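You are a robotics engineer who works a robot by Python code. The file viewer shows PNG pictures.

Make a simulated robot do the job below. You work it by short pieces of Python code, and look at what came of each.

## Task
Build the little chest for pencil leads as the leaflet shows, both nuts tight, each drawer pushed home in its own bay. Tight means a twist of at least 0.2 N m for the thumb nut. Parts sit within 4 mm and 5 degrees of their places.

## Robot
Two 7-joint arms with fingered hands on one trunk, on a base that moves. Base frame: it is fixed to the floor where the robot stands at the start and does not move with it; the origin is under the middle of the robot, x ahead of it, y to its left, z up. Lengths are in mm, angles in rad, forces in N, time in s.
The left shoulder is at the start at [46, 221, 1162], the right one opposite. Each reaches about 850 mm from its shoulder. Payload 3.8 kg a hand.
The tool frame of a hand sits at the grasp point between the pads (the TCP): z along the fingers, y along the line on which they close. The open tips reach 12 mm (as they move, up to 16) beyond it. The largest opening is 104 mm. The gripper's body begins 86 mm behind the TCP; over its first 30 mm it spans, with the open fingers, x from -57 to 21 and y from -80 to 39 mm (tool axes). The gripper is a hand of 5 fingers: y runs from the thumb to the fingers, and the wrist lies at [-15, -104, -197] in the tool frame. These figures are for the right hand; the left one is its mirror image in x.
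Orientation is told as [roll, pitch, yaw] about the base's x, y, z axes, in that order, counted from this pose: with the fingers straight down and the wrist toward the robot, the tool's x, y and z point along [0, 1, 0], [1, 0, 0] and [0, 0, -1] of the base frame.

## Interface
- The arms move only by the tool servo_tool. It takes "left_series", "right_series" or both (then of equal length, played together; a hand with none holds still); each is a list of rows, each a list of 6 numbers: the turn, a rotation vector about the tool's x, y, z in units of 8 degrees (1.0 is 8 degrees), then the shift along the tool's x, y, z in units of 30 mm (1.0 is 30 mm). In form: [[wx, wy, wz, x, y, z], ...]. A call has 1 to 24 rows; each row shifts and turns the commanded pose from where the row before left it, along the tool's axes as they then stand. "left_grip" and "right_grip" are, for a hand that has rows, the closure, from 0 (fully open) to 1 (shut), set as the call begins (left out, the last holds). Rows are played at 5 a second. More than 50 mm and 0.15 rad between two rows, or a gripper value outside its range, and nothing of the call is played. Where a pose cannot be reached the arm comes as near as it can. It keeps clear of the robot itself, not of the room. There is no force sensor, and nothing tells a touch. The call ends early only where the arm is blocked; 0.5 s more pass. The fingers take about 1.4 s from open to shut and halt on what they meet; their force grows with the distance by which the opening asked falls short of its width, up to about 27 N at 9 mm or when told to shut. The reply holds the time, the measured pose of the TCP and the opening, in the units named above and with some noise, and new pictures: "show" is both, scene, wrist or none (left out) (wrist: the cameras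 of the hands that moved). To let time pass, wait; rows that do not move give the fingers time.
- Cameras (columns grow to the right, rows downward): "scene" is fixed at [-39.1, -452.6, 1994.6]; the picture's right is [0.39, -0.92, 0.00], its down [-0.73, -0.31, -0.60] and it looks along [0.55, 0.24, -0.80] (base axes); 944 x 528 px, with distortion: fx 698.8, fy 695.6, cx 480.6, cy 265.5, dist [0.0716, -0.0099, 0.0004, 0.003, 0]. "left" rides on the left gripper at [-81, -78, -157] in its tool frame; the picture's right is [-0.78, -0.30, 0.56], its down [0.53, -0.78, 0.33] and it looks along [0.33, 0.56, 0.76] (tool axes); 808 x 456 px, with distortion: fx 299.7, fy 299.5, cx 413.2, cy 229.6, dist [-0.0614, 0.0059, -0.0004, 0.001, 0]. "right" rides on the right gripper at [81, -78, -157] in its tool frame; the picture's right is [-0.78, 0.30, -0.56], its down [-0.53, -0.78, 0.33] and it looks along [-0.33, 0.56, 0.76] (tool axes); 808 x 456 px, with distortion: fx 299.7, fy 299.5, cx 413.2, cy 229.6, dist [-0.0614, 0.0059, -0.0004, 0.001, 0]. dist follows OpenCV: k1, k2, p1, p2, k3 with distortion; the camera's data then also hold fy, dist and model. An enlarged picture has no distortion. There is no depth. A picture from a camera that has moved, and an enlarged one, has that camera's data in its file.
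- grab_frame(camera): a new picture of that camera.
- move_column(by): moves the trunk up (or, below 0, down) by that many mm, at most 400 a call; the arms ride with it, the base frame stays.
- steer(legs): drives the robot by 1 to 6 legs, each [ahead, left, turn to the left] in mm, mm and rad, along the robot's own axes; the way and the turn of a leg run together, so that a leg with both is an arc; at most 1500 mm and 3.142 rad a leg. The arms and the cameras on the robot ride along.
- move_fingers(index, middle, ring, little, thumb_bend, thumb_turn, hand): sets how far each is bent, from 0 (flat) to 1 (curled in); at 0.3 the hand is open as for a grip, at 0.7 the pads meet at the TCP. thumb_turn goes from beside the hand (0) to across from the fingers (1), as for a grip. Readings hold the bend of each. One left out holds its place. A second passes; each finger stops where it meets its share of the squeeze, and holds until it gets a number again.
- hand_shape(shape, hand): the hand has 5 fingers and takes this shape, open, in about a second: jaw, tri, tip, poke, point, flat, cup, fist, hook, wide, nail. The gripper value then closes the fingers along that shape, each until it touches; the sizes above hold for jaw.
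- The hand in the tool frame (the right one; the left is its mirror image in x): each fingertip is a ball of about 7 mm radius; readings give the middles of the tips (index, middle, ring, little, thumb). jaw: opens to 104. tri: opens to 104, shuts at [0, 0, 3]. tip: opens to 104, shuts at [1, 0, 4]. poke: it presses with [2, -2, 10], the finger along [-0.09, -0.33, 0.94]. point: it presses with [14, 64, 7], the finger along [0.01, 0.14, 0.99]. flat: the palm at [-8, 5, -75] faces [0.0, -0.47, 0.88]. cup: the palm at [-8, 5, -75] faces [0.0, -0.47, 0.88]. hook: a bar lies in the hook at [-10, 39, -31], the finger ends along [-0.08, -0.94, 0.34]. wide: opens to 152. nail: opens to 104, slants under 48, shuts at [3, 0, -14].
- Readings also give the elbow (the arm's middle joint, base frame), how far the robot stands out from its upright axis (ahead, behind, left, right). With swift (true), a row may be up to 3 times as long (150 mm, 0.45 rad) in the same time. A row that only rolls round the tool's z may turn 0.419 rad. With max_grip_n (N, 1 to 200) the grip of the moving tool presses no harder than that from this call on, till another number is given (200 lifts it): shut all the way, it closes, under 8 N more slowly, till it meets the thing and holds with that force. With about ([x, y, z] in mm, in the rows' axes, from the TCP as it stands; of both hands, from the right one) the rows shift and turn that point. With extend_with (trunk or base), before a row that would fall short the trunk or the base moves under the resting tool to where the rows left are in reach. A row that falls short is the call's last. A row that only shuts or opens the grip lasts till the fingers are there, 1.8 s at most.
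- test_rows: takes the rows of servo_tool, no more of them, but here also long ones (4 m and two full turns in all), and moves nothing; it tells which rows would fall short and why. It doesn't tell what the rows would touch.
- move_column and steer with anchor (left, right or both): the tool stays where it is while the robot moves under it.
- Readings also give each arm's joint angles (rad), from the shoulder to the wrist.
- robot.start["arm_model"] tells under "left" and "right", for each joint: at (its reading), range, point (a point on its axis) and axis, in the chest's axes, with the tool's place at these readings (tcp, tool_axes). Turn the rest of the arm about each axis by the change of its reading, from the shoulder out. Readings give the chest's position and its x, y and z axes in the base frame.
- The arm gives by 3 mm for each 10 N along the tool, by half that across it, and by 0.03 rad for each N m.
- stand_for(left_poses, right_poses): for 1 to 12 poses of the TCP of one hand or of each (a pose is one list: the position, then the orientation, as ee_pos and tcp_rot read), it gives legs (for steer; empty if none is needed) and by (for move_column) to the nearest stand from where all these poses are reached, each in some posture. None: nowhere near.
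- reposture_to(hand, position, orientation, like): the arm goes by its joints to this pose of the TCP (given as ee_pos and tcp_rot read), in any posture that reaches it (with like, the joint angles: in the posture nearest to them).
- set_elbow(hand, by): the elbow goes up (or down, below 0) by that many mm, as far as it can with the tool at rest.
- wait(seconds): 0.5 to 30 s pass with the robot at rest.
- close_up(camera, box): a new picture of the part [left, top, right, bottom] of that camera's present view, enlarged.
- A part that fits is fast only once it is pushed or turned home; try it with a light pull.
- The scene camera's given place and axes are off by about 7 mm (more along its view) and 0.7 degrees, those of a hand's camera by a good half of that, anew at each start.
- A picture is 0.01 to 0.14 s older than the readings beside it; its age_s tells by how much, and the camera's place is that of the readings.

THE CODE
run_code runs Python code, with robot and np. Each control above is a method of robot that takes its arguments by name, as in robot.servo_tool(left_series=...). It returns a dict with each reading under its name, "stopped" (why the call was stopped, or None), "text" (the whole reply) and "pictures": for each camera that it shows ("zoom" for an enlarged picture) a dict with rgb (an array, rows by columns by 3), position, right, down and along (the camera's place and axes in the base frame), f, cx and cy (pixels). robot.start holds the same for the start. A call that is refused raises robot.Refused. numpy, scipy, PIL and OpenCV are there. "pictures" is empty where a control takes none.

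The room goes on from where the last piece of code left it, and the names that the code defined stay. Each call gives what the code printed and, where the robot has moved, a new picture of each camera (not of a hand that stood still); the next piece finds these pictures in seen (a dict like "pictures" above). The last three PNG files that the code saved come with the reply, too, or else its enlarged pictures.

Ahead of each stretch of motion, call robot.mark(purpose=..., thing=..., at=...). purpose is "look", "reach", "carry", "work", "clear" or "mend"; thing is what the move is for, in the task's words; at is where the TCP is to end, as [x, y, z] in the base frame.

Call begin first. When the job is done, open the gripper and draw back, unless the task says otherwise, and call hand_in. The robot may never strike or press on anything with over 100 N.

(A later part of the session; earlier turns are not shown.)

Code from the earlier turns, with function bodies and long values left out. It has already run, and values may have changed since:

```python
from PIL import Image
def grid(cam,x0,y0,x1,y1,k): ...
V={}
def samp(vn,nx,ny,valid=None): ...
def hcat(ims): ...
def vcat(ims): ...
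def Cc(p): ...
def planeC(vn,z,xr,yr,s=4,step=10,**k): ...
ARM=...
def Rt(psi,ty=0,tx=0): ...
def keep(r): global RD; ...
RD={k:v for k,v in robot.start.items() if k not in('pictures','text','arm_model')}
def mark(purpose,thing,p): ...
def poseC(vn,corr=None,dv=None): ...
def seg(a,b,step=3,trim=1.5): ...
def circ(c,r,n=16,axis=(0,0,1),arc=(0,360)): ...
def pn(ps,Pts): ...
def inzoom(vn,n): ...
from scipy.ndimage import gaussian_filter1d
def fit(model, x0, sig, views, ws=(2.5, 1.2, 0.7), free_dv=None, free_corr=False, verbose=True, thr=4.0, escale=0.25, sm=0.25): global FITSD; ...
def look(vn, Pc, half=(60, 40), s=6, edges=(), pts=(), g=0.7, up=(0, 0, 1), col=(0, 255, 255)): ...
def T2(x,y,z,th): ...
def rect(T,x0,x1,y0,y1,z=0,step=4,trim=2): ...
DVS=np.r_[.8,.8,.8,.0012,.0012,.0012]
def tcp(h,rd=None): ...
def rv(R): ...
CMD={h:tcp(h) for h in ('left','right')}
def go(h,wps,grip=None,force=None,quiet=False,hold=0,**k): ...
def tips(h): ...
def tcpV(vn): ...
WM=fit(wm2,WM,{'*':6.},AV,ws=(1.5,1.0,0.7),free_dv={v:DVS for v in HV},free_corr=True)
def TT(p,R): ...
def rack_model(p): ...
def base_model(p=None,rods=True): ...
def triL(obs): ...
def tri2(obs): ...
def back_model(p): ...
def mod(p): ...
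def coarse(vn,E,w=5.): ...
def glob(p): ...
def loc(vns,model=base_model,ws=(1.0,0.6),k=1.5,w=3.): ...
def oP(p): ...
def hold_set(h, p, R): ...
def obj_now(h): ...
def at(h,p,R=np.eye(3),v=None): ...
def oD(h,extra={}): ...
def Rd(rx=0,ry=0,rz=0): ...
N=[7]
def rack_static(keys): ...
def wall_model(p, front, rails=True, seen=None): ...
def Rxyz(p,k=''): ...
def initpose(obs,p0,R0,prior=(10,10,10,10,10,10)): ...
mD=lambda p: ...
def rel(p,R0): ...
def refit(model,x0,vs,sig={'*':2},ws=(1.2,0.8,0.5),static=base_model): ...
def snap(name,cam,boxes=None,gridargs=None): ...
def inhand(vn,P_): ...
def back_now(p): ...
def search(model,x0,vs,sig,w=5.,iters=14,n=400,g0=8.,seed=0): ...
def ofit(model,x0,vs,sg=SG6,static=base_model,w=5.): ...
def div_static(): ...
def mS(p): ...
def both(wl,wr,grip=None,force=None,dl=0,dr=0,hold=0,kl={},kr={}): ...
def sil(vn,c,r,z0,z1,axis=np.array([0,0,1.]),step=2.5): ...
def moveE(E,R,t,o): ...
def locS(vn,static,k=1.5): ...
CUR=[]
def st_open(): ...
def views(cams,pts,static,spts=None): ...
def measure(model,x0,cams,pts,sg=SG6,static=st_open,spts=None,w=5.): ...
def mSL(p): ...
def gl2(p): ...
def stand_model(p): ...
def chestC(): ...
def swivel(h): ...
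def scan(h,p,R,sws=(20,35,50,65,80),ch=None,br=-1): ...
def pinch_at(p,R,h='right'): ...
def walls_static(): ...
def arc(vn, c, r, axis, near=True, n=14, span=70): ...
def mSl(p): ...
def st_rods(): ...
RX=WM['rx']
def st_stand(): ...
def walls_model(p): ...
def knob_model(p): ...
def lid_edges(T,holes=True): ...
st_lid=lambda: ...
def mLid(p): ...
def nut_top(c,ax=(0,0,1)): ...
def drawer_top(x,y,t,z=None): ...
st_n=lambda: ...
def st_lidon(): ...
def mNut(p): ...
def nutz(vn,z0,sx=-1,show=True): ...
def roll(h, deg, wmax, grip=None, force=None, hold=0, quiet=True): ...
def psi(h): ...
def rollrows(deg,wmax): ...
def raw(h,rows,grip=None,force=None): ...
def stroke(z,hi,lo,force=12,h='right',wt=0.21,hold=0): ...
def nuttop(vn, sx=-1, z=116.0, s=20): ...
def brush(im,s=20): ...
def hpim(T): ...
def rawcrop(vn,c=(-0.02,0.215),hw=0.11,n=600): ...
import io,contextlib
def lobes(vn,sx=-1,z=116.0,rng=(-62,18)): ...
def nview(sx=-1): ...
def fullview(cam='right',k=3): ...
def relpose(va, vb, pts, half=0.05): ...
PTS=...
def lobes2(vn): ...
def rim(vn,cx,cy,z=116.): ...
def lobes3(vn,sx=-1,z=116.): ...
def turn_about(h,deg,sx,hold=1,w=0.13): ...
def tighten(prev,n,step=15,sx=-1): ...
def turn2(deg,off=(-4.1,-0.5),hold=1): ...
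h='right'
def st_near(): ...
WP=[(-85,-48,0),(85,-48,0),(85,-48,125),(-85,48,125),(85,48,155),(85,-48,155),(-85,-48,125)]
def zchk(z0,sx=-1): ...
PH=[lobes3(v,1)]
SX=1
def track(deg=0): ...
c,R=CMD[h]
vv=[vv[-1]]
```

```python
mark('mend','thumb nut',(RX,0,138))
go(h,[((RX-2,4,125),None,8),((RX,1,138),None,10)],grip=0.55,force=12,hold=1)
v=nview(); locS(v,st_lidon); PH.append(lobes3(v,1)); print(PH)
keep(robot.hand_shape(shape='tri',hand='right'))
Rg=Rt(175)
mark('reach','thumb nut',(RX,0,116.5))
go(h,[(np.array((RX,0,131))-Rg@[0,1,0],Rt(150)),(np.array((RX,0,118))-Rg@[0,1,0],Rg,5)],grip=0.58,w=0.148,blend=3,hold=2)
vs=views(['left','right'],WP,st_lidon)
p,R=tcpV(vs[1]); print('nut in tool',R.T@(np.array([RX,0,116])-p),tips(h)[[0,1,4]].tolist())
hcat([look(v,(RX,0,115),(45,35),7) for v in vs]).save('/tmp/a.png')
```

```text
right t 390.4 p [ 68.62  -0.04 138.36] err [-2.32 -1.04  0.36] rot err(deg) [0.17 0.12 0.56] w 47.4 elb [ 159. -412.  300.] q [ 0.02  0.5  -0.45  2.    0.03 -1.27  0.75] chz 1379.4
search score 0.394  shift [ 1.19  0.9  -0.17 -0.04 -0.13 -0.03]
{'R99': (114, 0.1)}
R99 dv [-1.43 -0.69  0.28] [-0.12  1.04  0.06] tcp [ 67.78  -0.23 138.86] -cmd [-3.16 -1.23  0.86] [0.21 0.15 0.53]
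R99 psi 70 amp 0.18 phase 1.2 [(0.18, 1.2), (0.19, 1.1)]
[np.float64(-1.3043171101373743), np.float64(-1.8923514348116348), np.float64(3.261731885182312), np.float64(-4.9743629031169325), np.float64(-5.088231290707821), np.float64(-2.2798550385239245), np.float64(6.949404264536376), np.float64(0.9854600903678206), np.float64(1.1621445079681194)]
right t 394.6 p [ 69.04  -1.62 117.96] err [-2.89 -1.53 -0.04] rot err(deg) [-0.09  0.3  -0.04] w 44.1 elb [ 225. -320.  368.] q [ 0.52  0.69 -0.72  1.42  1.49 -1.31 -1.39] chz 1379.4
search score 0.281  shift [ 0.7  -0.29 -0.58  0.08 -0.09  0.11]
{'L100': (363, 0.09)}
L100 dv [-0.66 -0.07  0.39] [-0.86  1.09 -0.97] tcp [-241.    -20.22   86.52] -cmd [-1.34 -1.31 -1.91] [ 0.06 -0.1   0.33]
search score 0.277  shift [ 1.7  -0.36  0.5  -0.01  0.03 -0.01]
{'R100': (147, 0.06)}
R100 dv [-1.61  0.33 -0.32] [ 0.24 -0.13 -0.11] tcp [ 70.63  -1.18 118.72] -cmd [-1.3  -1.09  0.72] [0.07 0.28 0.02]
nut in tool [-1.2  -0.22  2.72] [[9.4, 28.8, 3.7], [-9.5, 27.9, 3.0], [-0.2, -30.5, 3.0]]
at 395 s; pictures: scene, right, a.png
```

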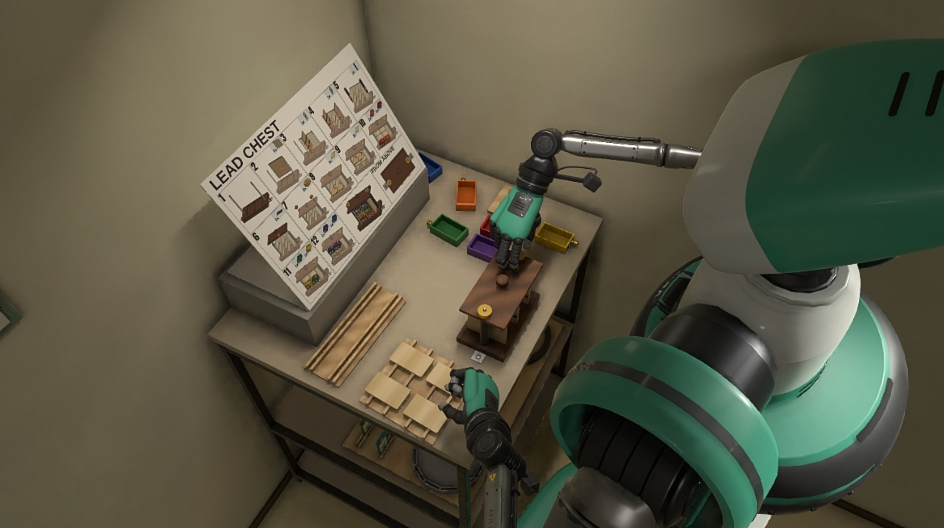

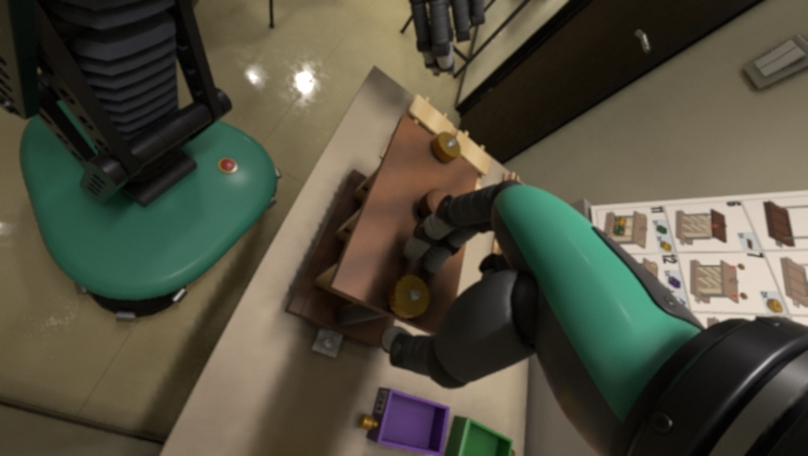

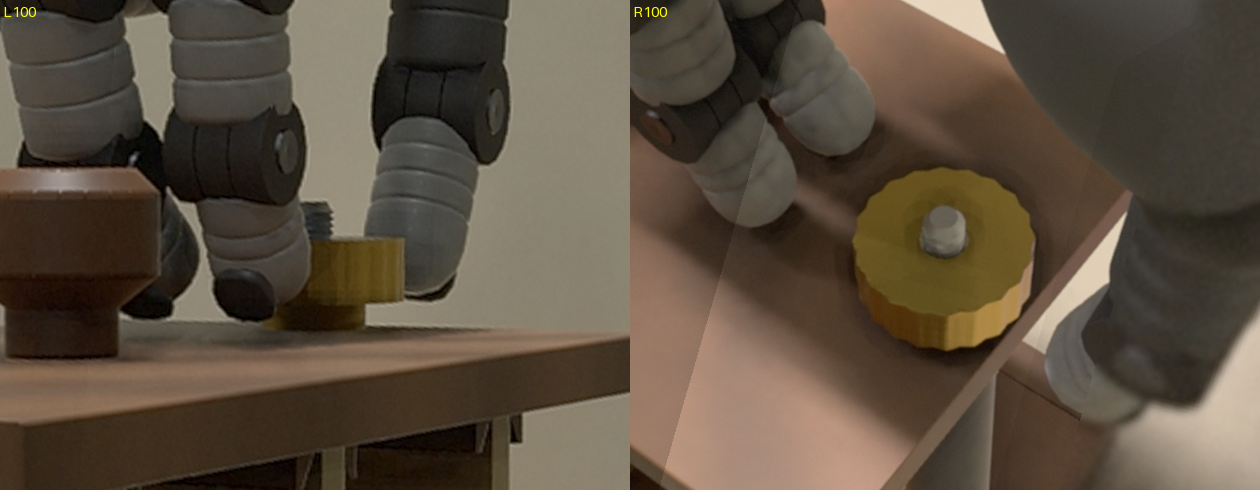

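```python
def zprof(vn,sx,lat,z0,z1,rad=0):
    p=poseC(vn)[0]; c=np.array([sx*RX,0,0.]); d=c-p; d[2]=0; d/=np.linalg.norm(d); u=np.array([d[1],-d[0],0])
    zz=np.arange(z0,z1,0.01); L=np.array(lat,float); dep=-np.sqrt(np.maximum(rad**2-L**2,0)) if rad else 0*L
    P=c+L[:,None,None]*u+dep[:,None,None]*d+zz[None,:,None]*np.array([0,0,1.]); n,_=pn(poseC(vn),P.reshape(-1,3))
    im=samp(vn,n[:,0].reshape(len(L),-1),n[:,1].reshape(len(L),-1)).astype(float).mean(0)
    g=np.linalg.norm(gaussian_filter1d(im,8,axis=0,order=1),axis=1); k=g.argmax(); w=np.maximum(g-0.6*g[k],0)*(abs(zz-zz[k])<0.3); return (zz*w).sum()/w.sum()
for vn,sx in [('L53',-1),('L63',-1),('L66',-1),('L67',-1),('L68',-1),('L85',-1),('L100',-1)]:
    print(vn,'rod top %.2f'%zprof(vn,sx,np.linspace(-1,1,9),120.5,122),'nut underside L %.2f'%zprof(vn,sx,np.linspace(-11,-9,9),106,108,12.74),'nut top L %.2f'%zprof(vn,sx,np.linspace(-12.3,-11.8,5),115,117))
for vn,sx in [('L89',1),('L90',1),('L100',1)]:
    print(vn,'nut underside R %.2f'%zprof(vn,sx,np.linspace(10,12,9),106,109.5,12.74),'nut top R %.2f'%zprof(vn,sx,np.linspace(11,12.3,5),115,118.5))
print([ (v,round(zprof(v,1,np.linspace(-1,1,9),120.5,122),2)) for v in ('L53','L63','L67','L68','L70','L85')])
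hcat([look(v,(-RX,0,112),(16,12),20) for v in ('L53','L67')]).save('/tmp/a.png')
```

```text
L53 rod top 121.29 nut underside L 107.06 nut top L 115.93
L63 rod top 121.44 nut underside L 107.04 nut top L 115.71
L66 rod top 121.47 nut underside L 106.98 nut top L 115.86
L67 rod top 121.33 nut underside L 107.03 nut top L 116.18
L68 rod top 121.31 nut underside L 107.03 nut top L 115.87
L85 rod top 121.21 nut underside L 107.02 nut top L 115.80
L100 rod top 121.31 nut underside L 107.08 nut top L 115.90
L89 nut underside R 108.80 nut top R 117.72
L90 nut underside R 107.06 nut top R 116.02
L100 nut underside R 107.10 nut top R 116.07
[('L53', np.float64(120.85)), ('L63', np.float64(120.85)), ('L67', np.float64(120.74)), ('L68', np.float64(120.77)), ('L70', np.float64(120.79)), ('L85', np.float64(121.19))]
at 395 s; pictures: a.png
```

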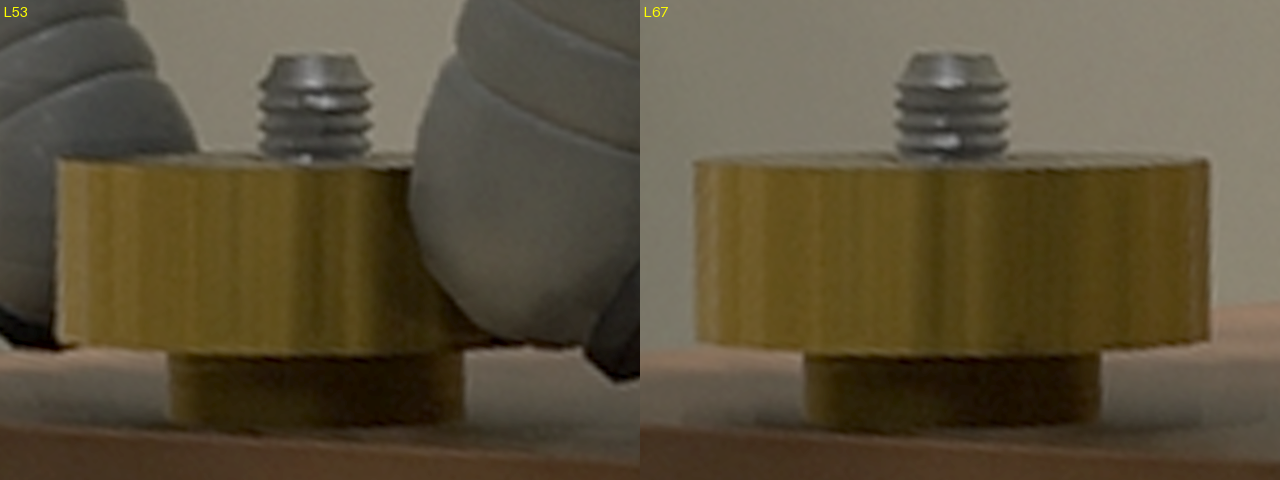

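```python
mark('work','thumb nut',(RX,0,117))
c,R=CMD[h]; c=c+np.array([-1.3,-1.1,0.7]); CMD[h]=(c,R)
go(h,[(c+R@[0,-0.7,1.7],None,2.5)],quiet=True)
raw(h,[[0]*6],1,24)
def track3(deg=0,off=(-1.2,-4)):
    if deg:
        c,R=CMD[h]; ax=c+R@[off[0],off[1],0]; Q=Rd(rz=-deg); go(h,[(ax+Q@(c-ax),Q@R)],w=0.12,hold=1,quiet=True)
    v=nview()
    with contextlib.redirect_stdout(io.StringIO()): ph=lobes3(v,SX); locS(v,st_lidon)
    d=(PH[-1]-ph+1)%18-1; PH.append(ph); p,R=tcpV(v)
    print(v,'psi %.0f turned(mod 18) %.1f'%(psi(h),d),tips(h)[[0,1,4]].tolist(),RD['right_gripper_width'],'err tool',(R.T@(tcp(h)[0]-CMD[h][0])).round(1),(R.T@(p-CMD[h][0])).round(1),'nut in tool',(R.T@(np.array([SX*RX,0,116])-p)).round(1),'rz %.2f %.2f'%(np.degrees(rv(tcp(h)[1]@CMD[h][1].T))[2],np.degrees(rv(R@CMD[h][1].T))[2]),'elbX',Cc(RD['right_elbow'])[0].round()); return v
vv=[track3(),track3(16)]
hcat([rawcrop(v,hw=0.14,n=500) for v in vv]).save('/tmp/a.png')
```

```text
R101 psi 175 turned(mod 18) 0.1 [[9.1, 13.8, 3.5], [-9.9, 14.3, 3.7], [-0.5, -17.1, 2.2]] 16.3 err tool [-0.1  0.7  0. ] [-0.1 -0.2  0.3] nut in tool [-1.1  0.7  0.7] rz -0.04 -0.03 elbX 223.0
R102 psi 159 turned(mod 18) 0.5 [[9.1, 13.6, 4.1], [-9.7, 14.3, 4.2], [-3.8, -17.3, 2.0]] 14.4 err tool [ 1.1  0.6 -0.1] [ 1.3 -0.2 -0. ] nut in tool [-1.2  0.5  1. ] rz 0.49 0.60 elbX 235.0
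at 399 s; pictures: scene, right, a.png
```

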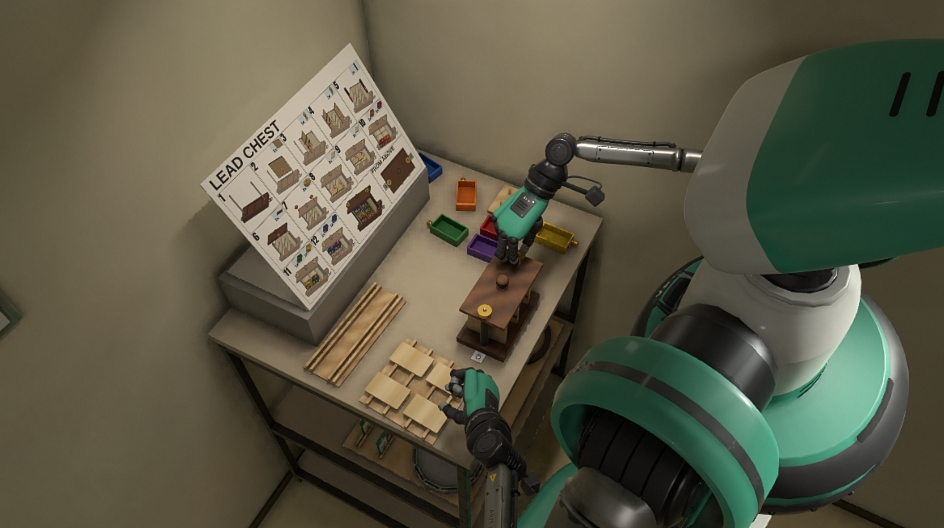

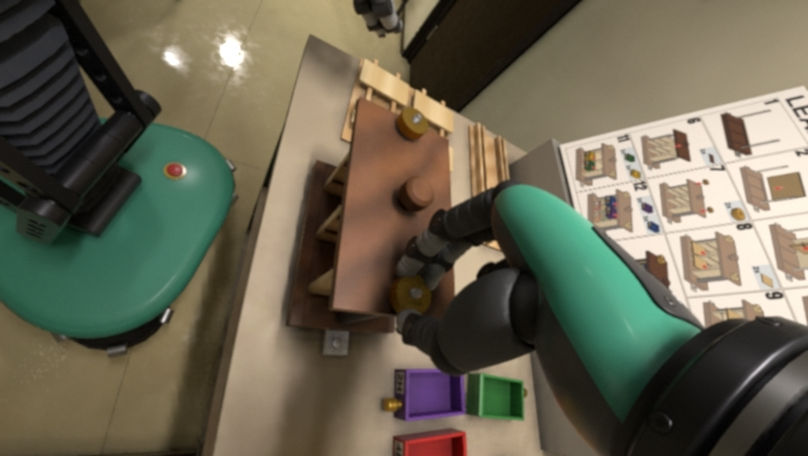

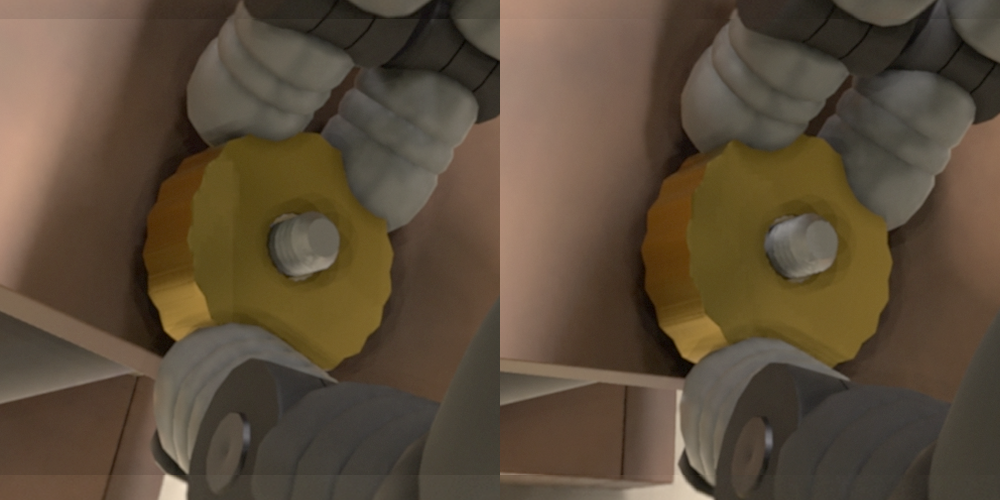

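```python
va=track3(10,off=(-1.2,-8)); V[va]['z']+=grid('right',150,60,600,456,3)
mark('clear','thumb nut',(RX,0,117))
go('right',[(None,None)],grip=0.58,hold=1,force=12,quiet=True)
vb=track3(); V[vb]['z']+=grid('right',150,60,600,456,3)
PT2=[(-83,45,103),(-83,-45,103),(83,-45,103),(-83.7,-47.7,0),(83.7,-47.7,0),(96,0,-15),(0,0,126),(-RX,0,116),(118,66,5),(162,66,5),(181,66,5),(147,52,-6),(210,52,-6),(-298,-86,-17),(-218,285,84)]+PTS[:16]
PT2=[P for P in PT2 if inzoom(va,np.atleast_2d(pn(poseC(va),np.array(P,float))[0]))[0] and P[2]!=WM['sz']]
x=relpose(va,vb,PT2); print(CMD[h][1].T@x[:3],abs(x[5])/0.03)
hcat([rawcrop(v,hw=0.14,n=500) for v in (va,vb)]).save('/tmp/a.png')
```

```text
R103 psi 149 turned(mod 18) 0.4 [[8.3, 11.7, 2.6], [-9.7, 14.3, 4.2], [6.0, -17.1, 3.3]] 14.9 err tool [2.1 0.9 0. ] [3.4 0.4 0.1] nut in tool [-2.  -0.4  0.9] rz 0.92 0.91 elbX 238.0
R104 psi 149 turned(mod 18) -0.8 [[9.5, 29.2, 4.4], [-8.4, 29.0, 3.4], [-0.1, -30.1, 3.7]] 44.0 err tool [-1.4 -0.7  0.4] [ 0.4 -0.   0.1] nut in tool [1.  0.  0.9] rz 0.17 0.10 elbX 238.0
7 pts res 0.201 shift [2.3  2.13 0.15] rot deg [ 0.17 -0.1  -0.74]
[-3.01 -0.87 -0.15] 0.43124592309457116
at 402 s; pictures: scene, right, a.png
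```

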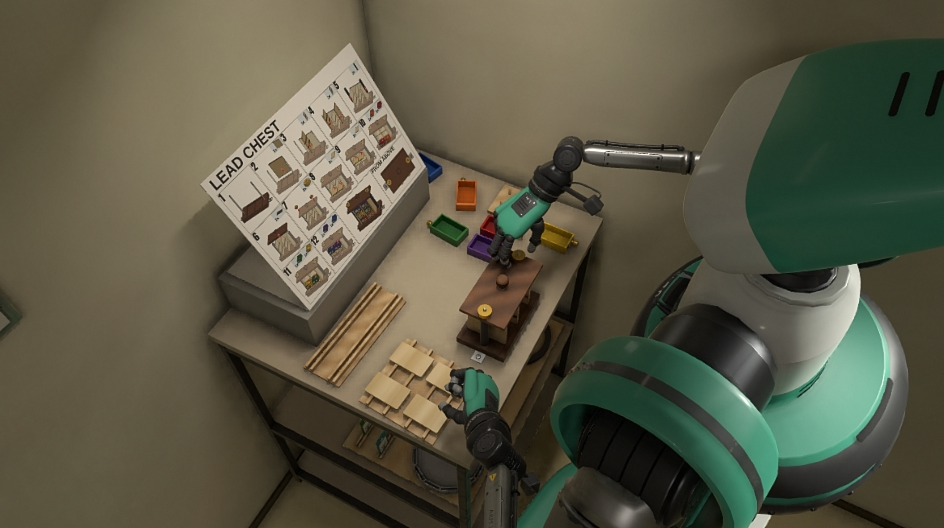

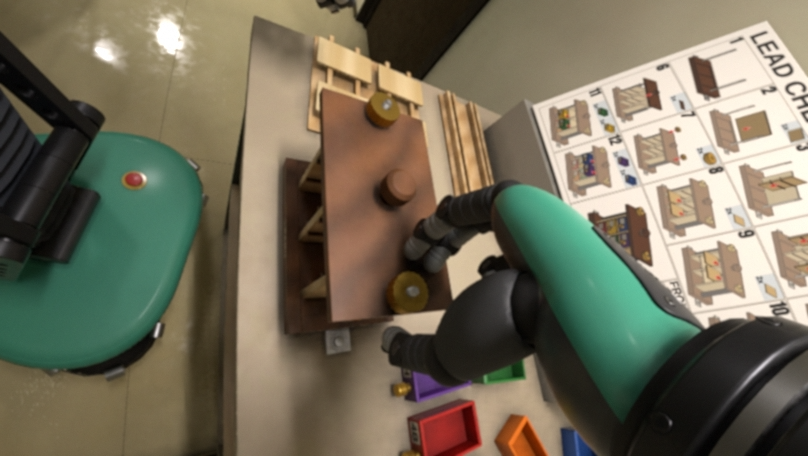

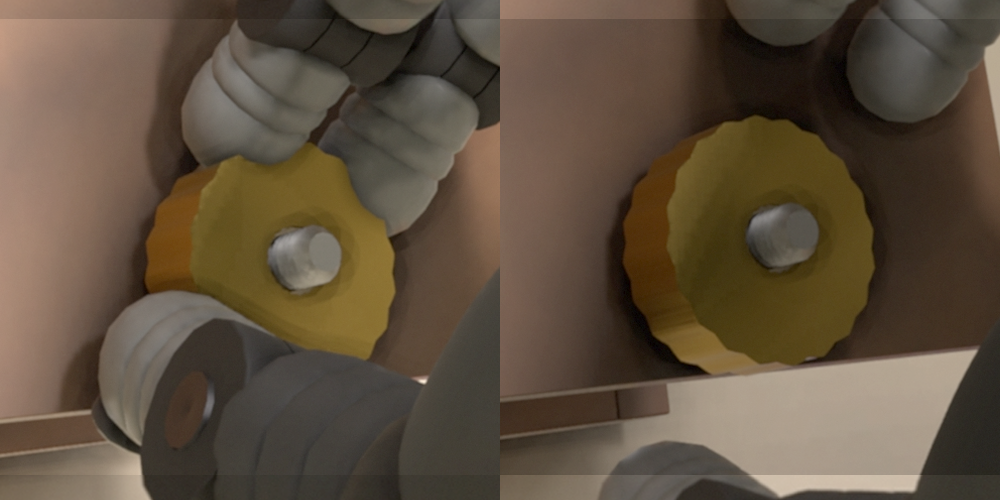

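```python
def toolgrid(vn,rd,y,xs,zs,half=(90,90),s=4.5,h='right',c=(-20,0,-55)):
    p,R=tcp(h,rd); T=TT(p,R)
    E=[seg(T(x,y,zs[0]),T(x,y,zs[-1]),2,0) for x in xs]+[seg(T(xs[0],y,z),T(xs[-1],y,z),2,0) for z in zs]
    return look(vn,T(*c),half,s,edges=E)
hcat([toolgrid('L87',V['L87']['rd'],30,[-60,-40,-20,0,20],[-120,-100,-80,-60,-40,-20,0]),toolgrid('L42',V['L42']['rd'],30,[-60,-40,-20,0,20],[-120,-100,-80,-60,-40,-20,0])]).save('/tmp/a.png')
n=N[0];N[0]+=1; vn='L%d'%n; snap(vn,'left'); V[vn]['z']=grid('left',100,0,808,456,4); CUR[:]=[vn]; locS(vn,st_lidon); LS=vn
print({k:v for k,v in WM.items()})
vcat([look(vn,(-205,60,0),(110,40),6),look(vn,(0,-37,50),(110,65),6)]).save('/tmp/b.png')
```

```text
search score 0.281  shift [ 0.72 -0.04 -0.5   0.06 -0.08  0.09]
{'L105': (367, 0.1)}
L105 dv [-0.59 -0.15  0.39] [-0.97  1.05 -1.13] tcp [-241.    -20.22   86.51] -cmd [-1.34 -1.32 -1.92] [ 0.05 -0.1   0.32]
{'bx': 0, 'by': 0, 'bz': 0, 'bt': 0, 'hw': 83.74, 'yf': -47.67, 'yb': 53.99, 'gw': 6.69, 'gx': 51.95, 'gy': 37.45, 'rx': 70.94, 'rh': 121.22, 'rr': 1.97, 'lx': np.float64(38.251241627023155), 'ly': np.float64(164.7766786107521), 'lz': np.float64(-3.99), 'lt': 0.48, 'lw': 45.76, 'lw2': 45.83, 'll': 82.88, 'lhr': 3.84, 'Yx': np.float64(235.83216759768217), 'Yy': np.float64(-12.39883971098715), 'Yt': -1.61, 'Gx': np.float64(149.9454384513307), 'Gy': np.float64(198.03617343212375), 'Gt': -8.200000000000001, 'Ox': np.float64(257.07281184446583), 'Oy': np.float64(213.09487091523314), 'Ot': -64.13, 'dz': np.float64(5.18), 'dw': 22.07, 'dl': 37.12, 's1x': -241.26, 's1y': 111.44, 's1t': -4.39, 's2x': -165.52, 's2y': 105.62, 's2t': -4.43, 's3x': -247.79, 's3y': 25.77, 's3t': -4.41, 's4x': -171.97, 's4y': 22.59, 's4t': -4.43, 'sz': 0.91, 'sw': 22.46, 'sl': 36.92}
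at 402 s; pictures: a.png, b.png
```

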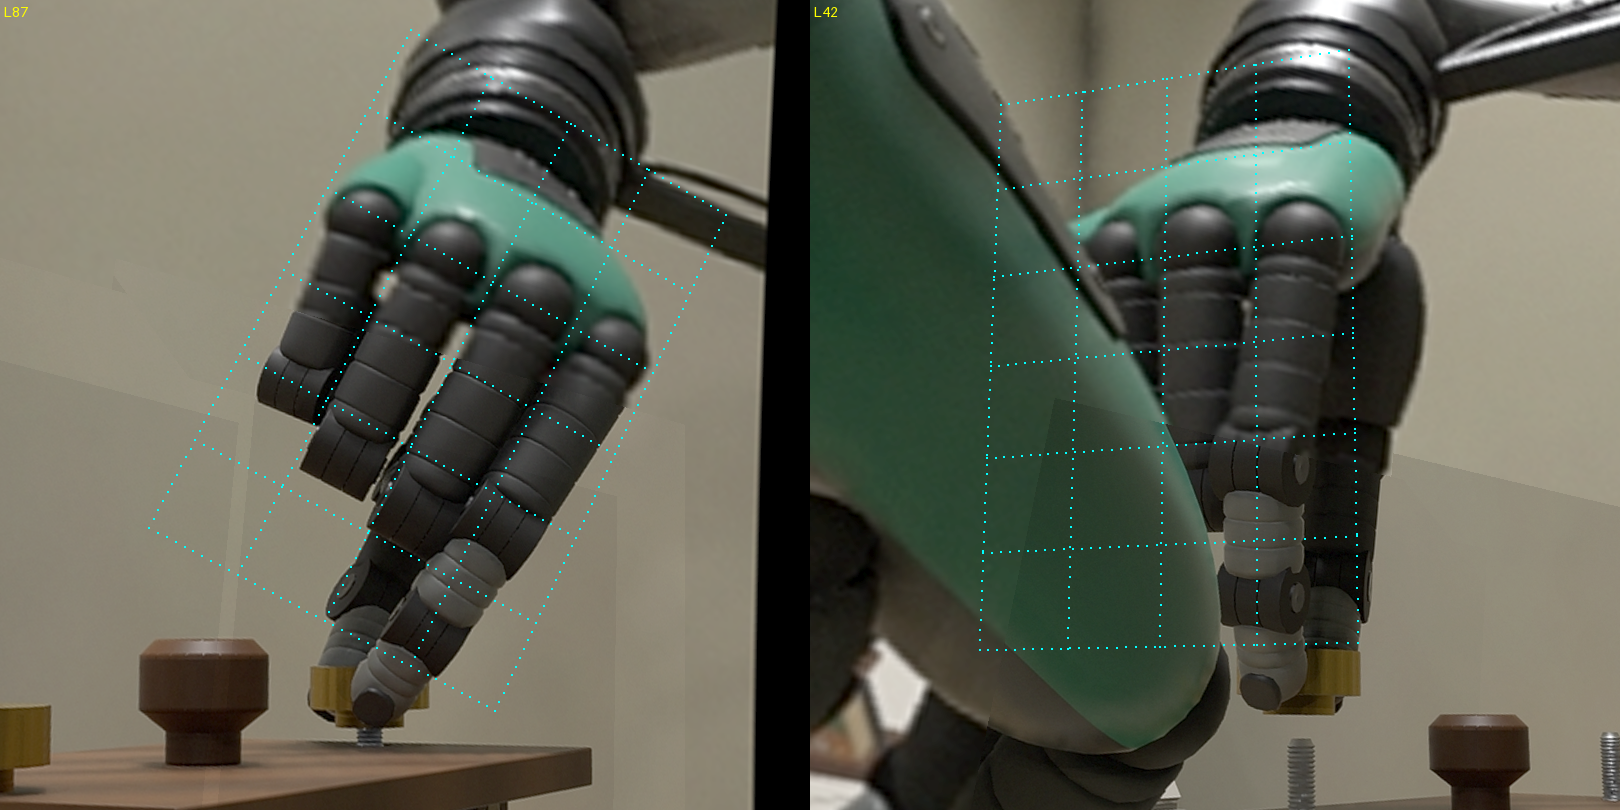

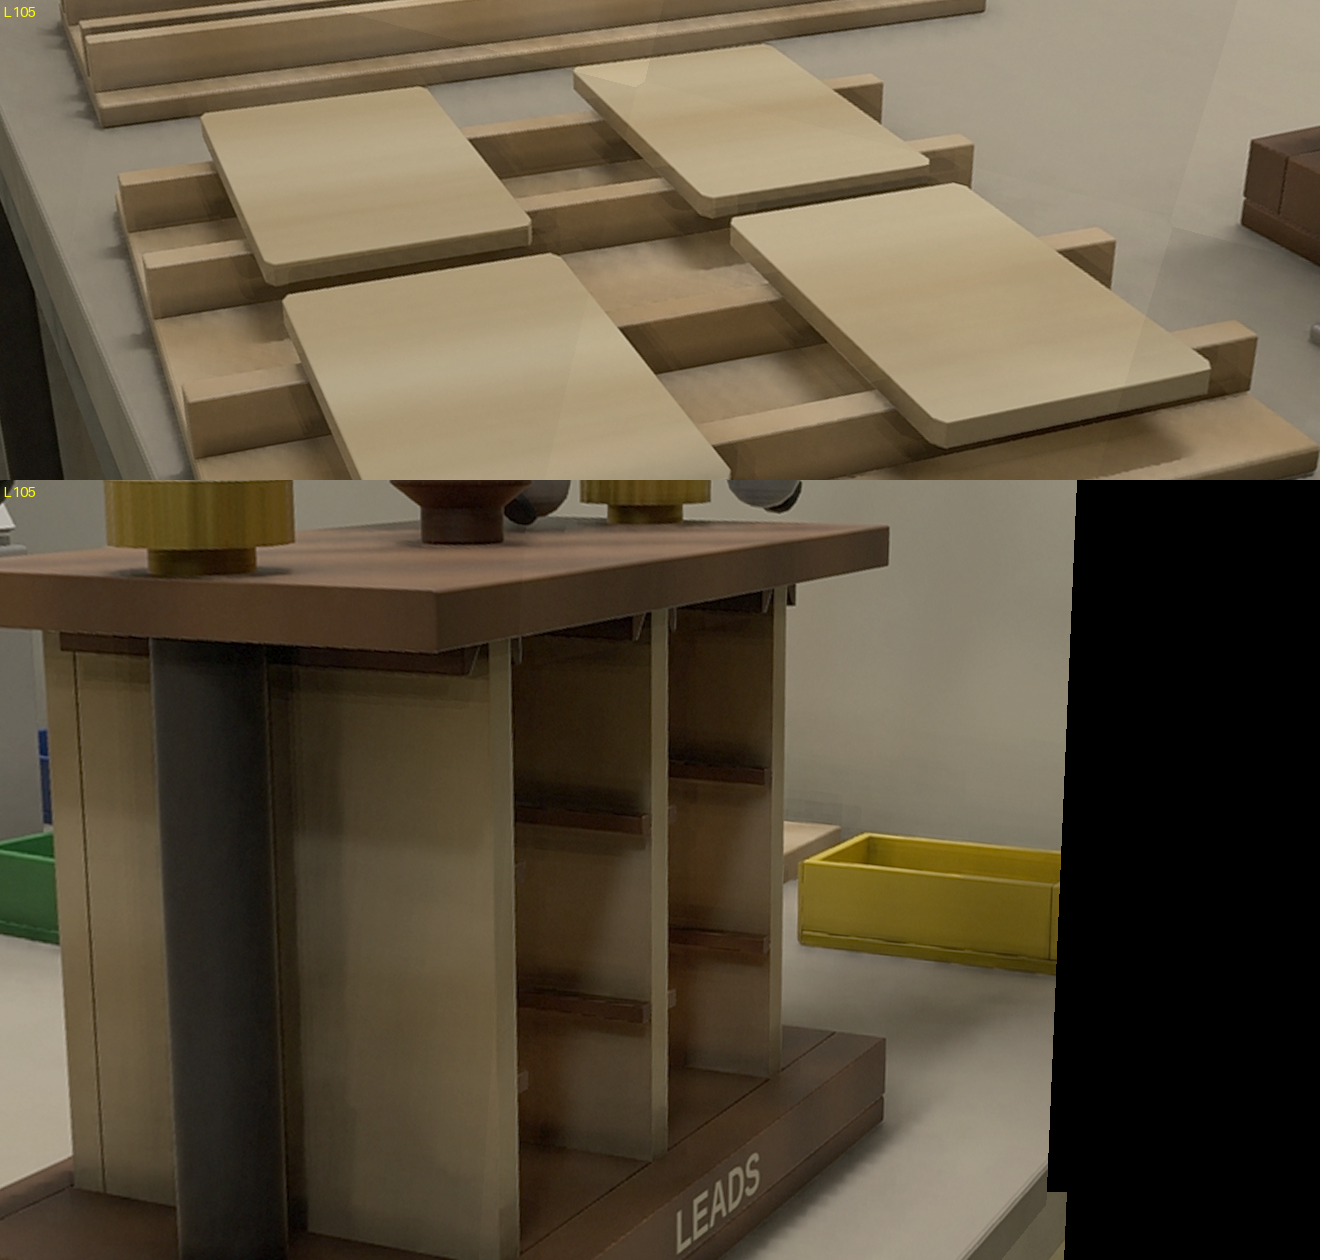

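```python
def shelfE(T,th,vn_list=None):
    w,l,r=22.46,36.92,4
    E=[(e,None) for e in rect(T,-w,w,-l,l,step=3,trim=r+1)]
    E+=[(seg(T(-w,-l,-th),T(w,-l,-th),3,r+1),vn_list)]
    return E
def m_sh(p):
    E=[]
    for k in '1234':
        T=T2(p['s%sx'%k],p['s%sy'%k],p['sz'],p['s%st'%k]); E+=shelfE(T,p['th'],[LS])
    return E
x0={k:WM[k] for k in WM if k[0]=='s' and k not in('sw','sl')}; x0['th']=4
for v in ('R57','R76','R80'): V[v].setdefault('dv',np.zeros(6))
CUR[:]=[LS,'R76','R80']
SH=fit(lambda p:m_sh(p)+st_lidon(),x0,{'*':0.7},[LS,'R76','R80'],ws=(1.5,0.8,0.5),free_dv={v:DVS*1.5 for v in (LS,'R76','R80')}); print(SH)
planeC('R57',-3,(-290,-120),(-25,160),s=6,step=10).save('/tmp/a.png')
look(LS,(-172,0,0),(50,25),12,edges=m_sh(SH)).save('/tmp/b.png')
```

```text
{'L105': (687, 0.09), 'R76': (384, 0.06), 'R80': (368, 0.07)}
{'s1x': -241.66, 's1y': 111.55, 's1t': -4.36, 's2x': -165.96, 's2y': 105.74, 's2t': -4.33, 's3x': -248.17, 's3y': 25.94, 's3t': -4.39, 's4x': -172.32, 's4y': 22.71, 's4t': -4.35, 'sz': 1.16, 'th': 3.89}
at 402 s; pictures: a.png, b.png
```

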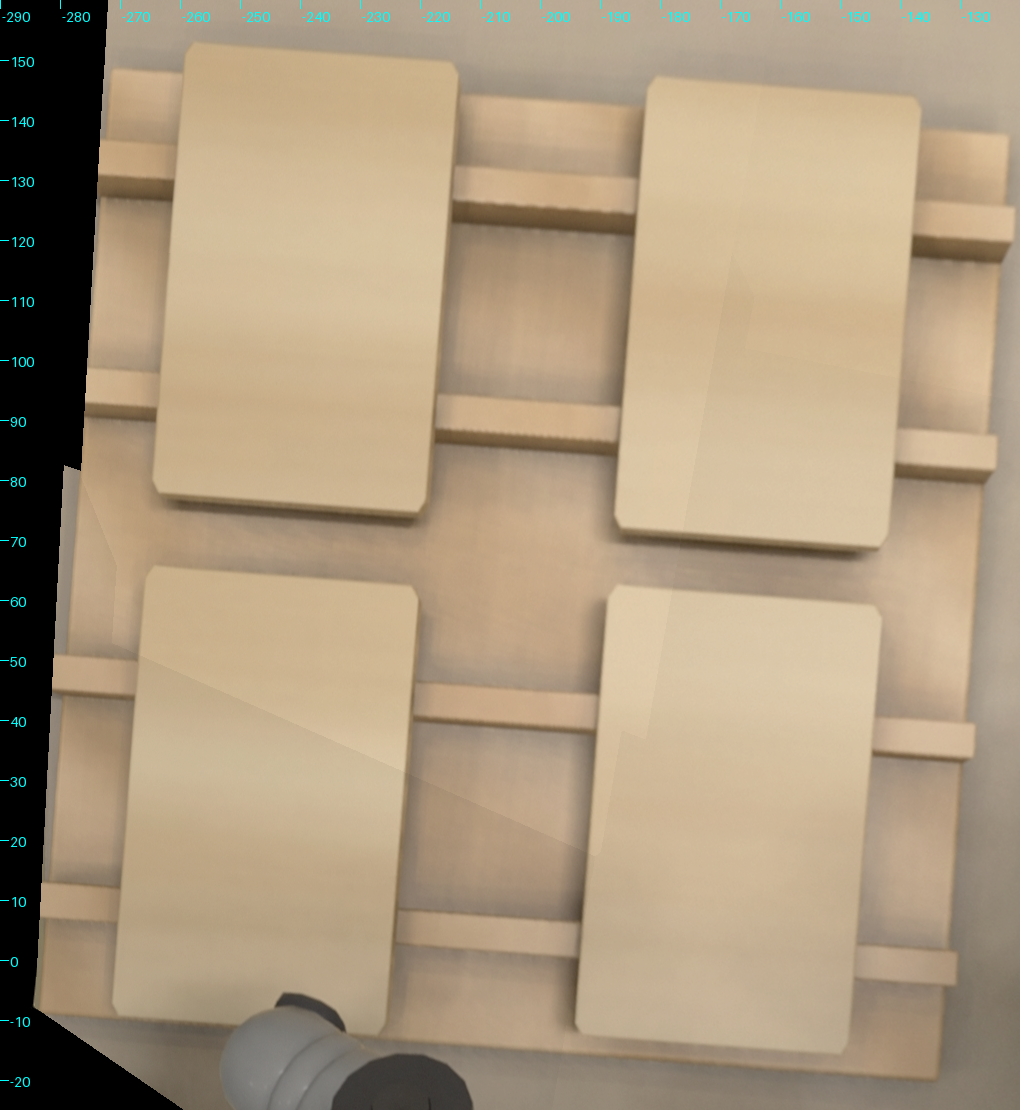

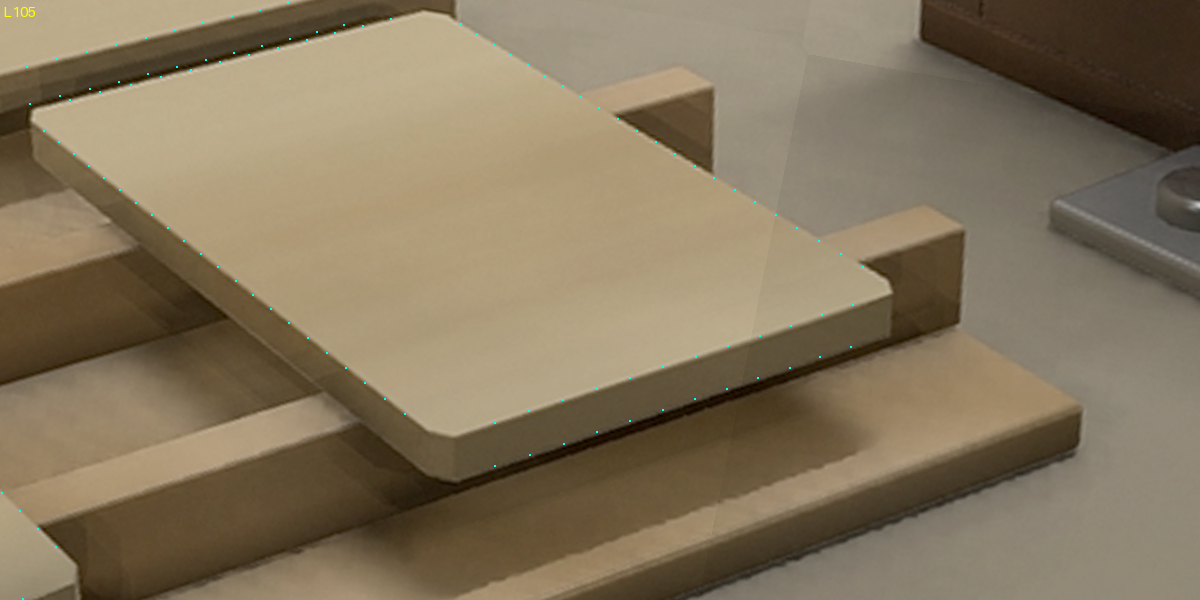

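```python
DV=['R81','R82','R84','R89' if 'R89' in V else 'R41','R32','R27']; DV=[v for v in DV if v in V]; print(DV)
def drE(T,H,vs_=None,inner=None):
    w,l=22.05,37.1
    E=[(e,vs_) for e in rect(T,-w,w,-l,l,step=3)]
    return E
planeC('R84',5.2,(100,350),(-70,400),s=2.4,step=20).save('/tmp/a.png')
planeC('R27',5.2,(100,350),(-70,400),s=2.4,step=20).save('/tmp/b.png')
hcat([Image.open('/tmp/a.png'),Image.open('/tmp/b.png')]).save('/tmp/a.png'); import os; os.remove('/tmp/b.png')
print(ARM['right'].keys())
```

```text
['R81', 'R82', 'R84', 'R41', 'R32', 'R27']
dict_keys(['at', 'rg', 'pt', 'ax', 'tcp', 'T'])
at 402 s; pictures: a.png
```

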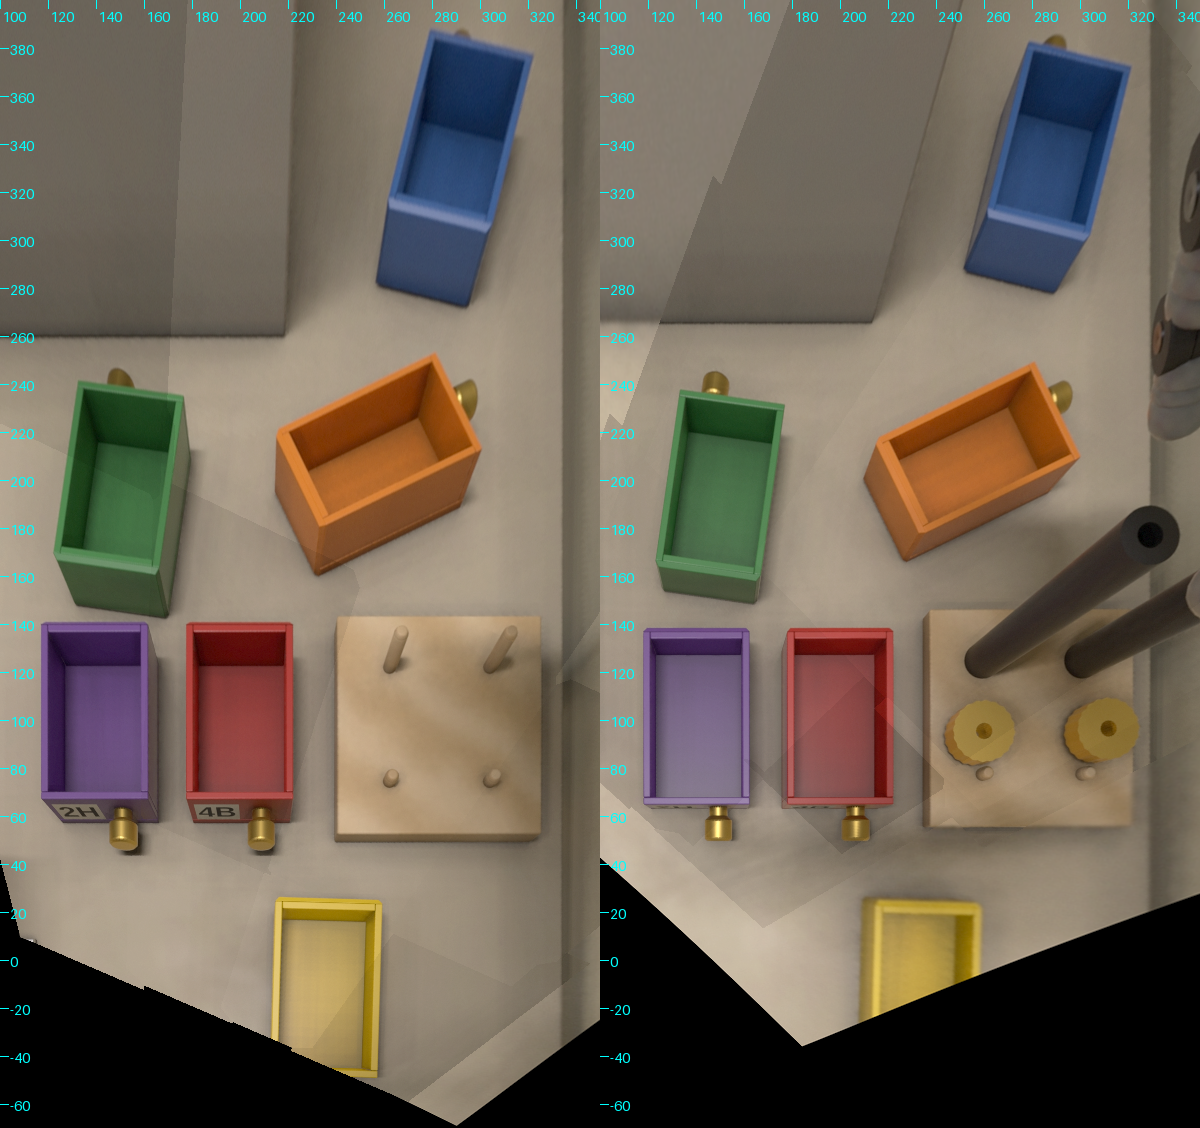

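```python
DR={'P':(139.5,103,0),'R':(200,103,0),'Y':(235.9,-12.5,-1.6),'G':(150,198,171.8),'O':(257,213,115.9),'B':(291,343,167)}
DG=dict(H=22.2,wi=19.3,lf=33.1,lb=33.1,kx=7.5,kz=-11,kr=6,k0=6,k1=16,kn=3.5)
def vis(vn,P,nrm): return (poseC(vn)[0]-P)@nrm>3
def mDrawer(T,g=None,vs_=None,knob=True,inner=True):
    g=g or DG; w,l,H=22.05,37.1,g['H']; o=T(0,0,0); ex,ey,ez=T(1,0,0)-o,T(0,1,0)-o,T(0,0,1)-o; E=[]
    for vn in (vs_ or CUR):
        top=vis(vn,o,ez); f={(-1,0):vis(vn,T(-w,0),-ex),(1,0):vis(vn,T(w,0),ex),(0,-1):vis(vn,T(0,-l),-ey),(0,1):vis(vn,T(0,l),ey)}; e=[]
        for (a,b),ok in f.items():
            p0,p1=((a*w,-l),(a*w,l)) if a else ((-w,b*l),(w,b*l))
            if top or ok: e.append(seg(T(*p0,0),T(*p1,0),3,2))
            if ok: e.append(seg(T(*p0,-H),T(*p1,-H),3,2))
        for a in (-1,1):
            for b in (-1,1):
                if f[(a,0)] or f[(0,b)]: e.append(seg(T(a*w,b*l,0),T(a*w,b*l,-H),2,1.5))
        if top and inner: e+=rect(T,-g['wi'],g['wi'],-g['lf'],g['lb'],step=4)
        E+=[(x,[vn]) for x in e]
        if knob and f[(0,-1)]:
            c=T(g['kx'],-l,g['kz']); E+=sil(vn,c,g['kr'],g['k0']+1,g['k1']-1.2,-ey,1.2)+[(circ(c-ey*g['k1'],g['kr']-0.7,14,ey),[vn])]
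    return E
def frozen(model,x0):
    return model
CUR[:]=['R81','R82','R84','R27','R32']
def mAll(p):
    E=[]
    for k in DR:
        vs_=[v for v in CUR if not (k=='Y' and v in('R27','R32'))]
        E+=mDrawer(T2(p[k+'x'],p[k+'y'],p['z'],p[k+'t']),p,vs_)
    return E+[(e,['R81','R82']) for e,_ in nut_top((311.94,96.64,4.95))]
x0={'z':5.1,**DG}
for k,(x,y,t) in DR.items(): x0.update({k+'x':x,k+'y':y,k+'t':t})
V['R84']['dv']=np.zeros(6)
locS('R84',lambda:drawer_top(235.9,-12.5,-1.6)+drawer_top(150,198,-8.2)+drawer_top(257,213,-64.1),3)
for k in 'PRB':
    x=search(lambda p:mDrawer(T2(p['x'],p['y'],5.1,p['t']),knob=False,inner=False),dict(zip('xyt',DR[k])),CUR,dict(x=2,y=2,t=2),5.); x0.update({k+'x':x['x'],k+'y':x['y'],k+'t':x['t']})
sig={'*':1.0,'Yx':.3,'Yy':.3,'Gx':.3,'Gy':.3,'Ox':.3,'Oy':.3,'z':.2}
try:
    DA=fit(mAll,x0,sig,CUR,ws=(1.8,1.0,0.6),free_dv={v:DVS*1.5 for v in ('R81','R82','R84')}); print(DA)
except Exception as e: print('fit failed',e); DA=x0
vcat([look('R81',(180,80,-5),(60,35),9,edges=mAll(DA)),look('R84',(230,240,-5),(110,45),5,edges=mAll(DA))]).save('/tmp/a.png')
```

```text
search score 0.406  shift [-0.53  0.41  2.3   0.06 -0.03 -0.02]
{'R84': (210, 0.06)}
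R84 dv [ 0.7  -0.23 -1.98] [-2.08  1.79 -0.05] tcp [303.88  94.63 117.21] -cmd [ 0.34  0.73 -0.8 ] [-0.18  0.03 -0.24]
search score 0.296  shift [ 0.66 -0.8   0.64]
search score 0.321  shift [ 0.21 -0.99 -0.  ]
search score 0.324  shift [-0.11 -2.06 -0.81]
{'R81': (950, 0.07), 'R82': (805, 0.07), 'R84': (993, 0.08), 'R27': (881, 0.1), 'R32': (574, 0.09)}
{'z': 5.23, 'H': 23.02, 'wi': 19.31, 'lf': 34.21, 'lb': 31.89, 'kx': 8.96, 'kz': -11.26, 'kr': 5.91, 'k0': 6.0, 'k1': 15.09, 'kn': 3.5, 'Px': 139.97, 'Py': 102.26, 'Pt': 0.24, 'Rx': 199.95, 'Ry': 102.22, 'Rt': 0.09, 'Yx': 235.93, 'Yy': -12.34, 'Yt': -1.61, 'Gx': 149.76, 'Gy': 198.07, 'Gt': 171.88, 'Ox': 257.05, 'Oy': 213.35, 'Ot': 116.0, 'Bx': 290.92, 'By': 341.52, 'Bt': 166.15}
at 402 s; pictures: a.png
```

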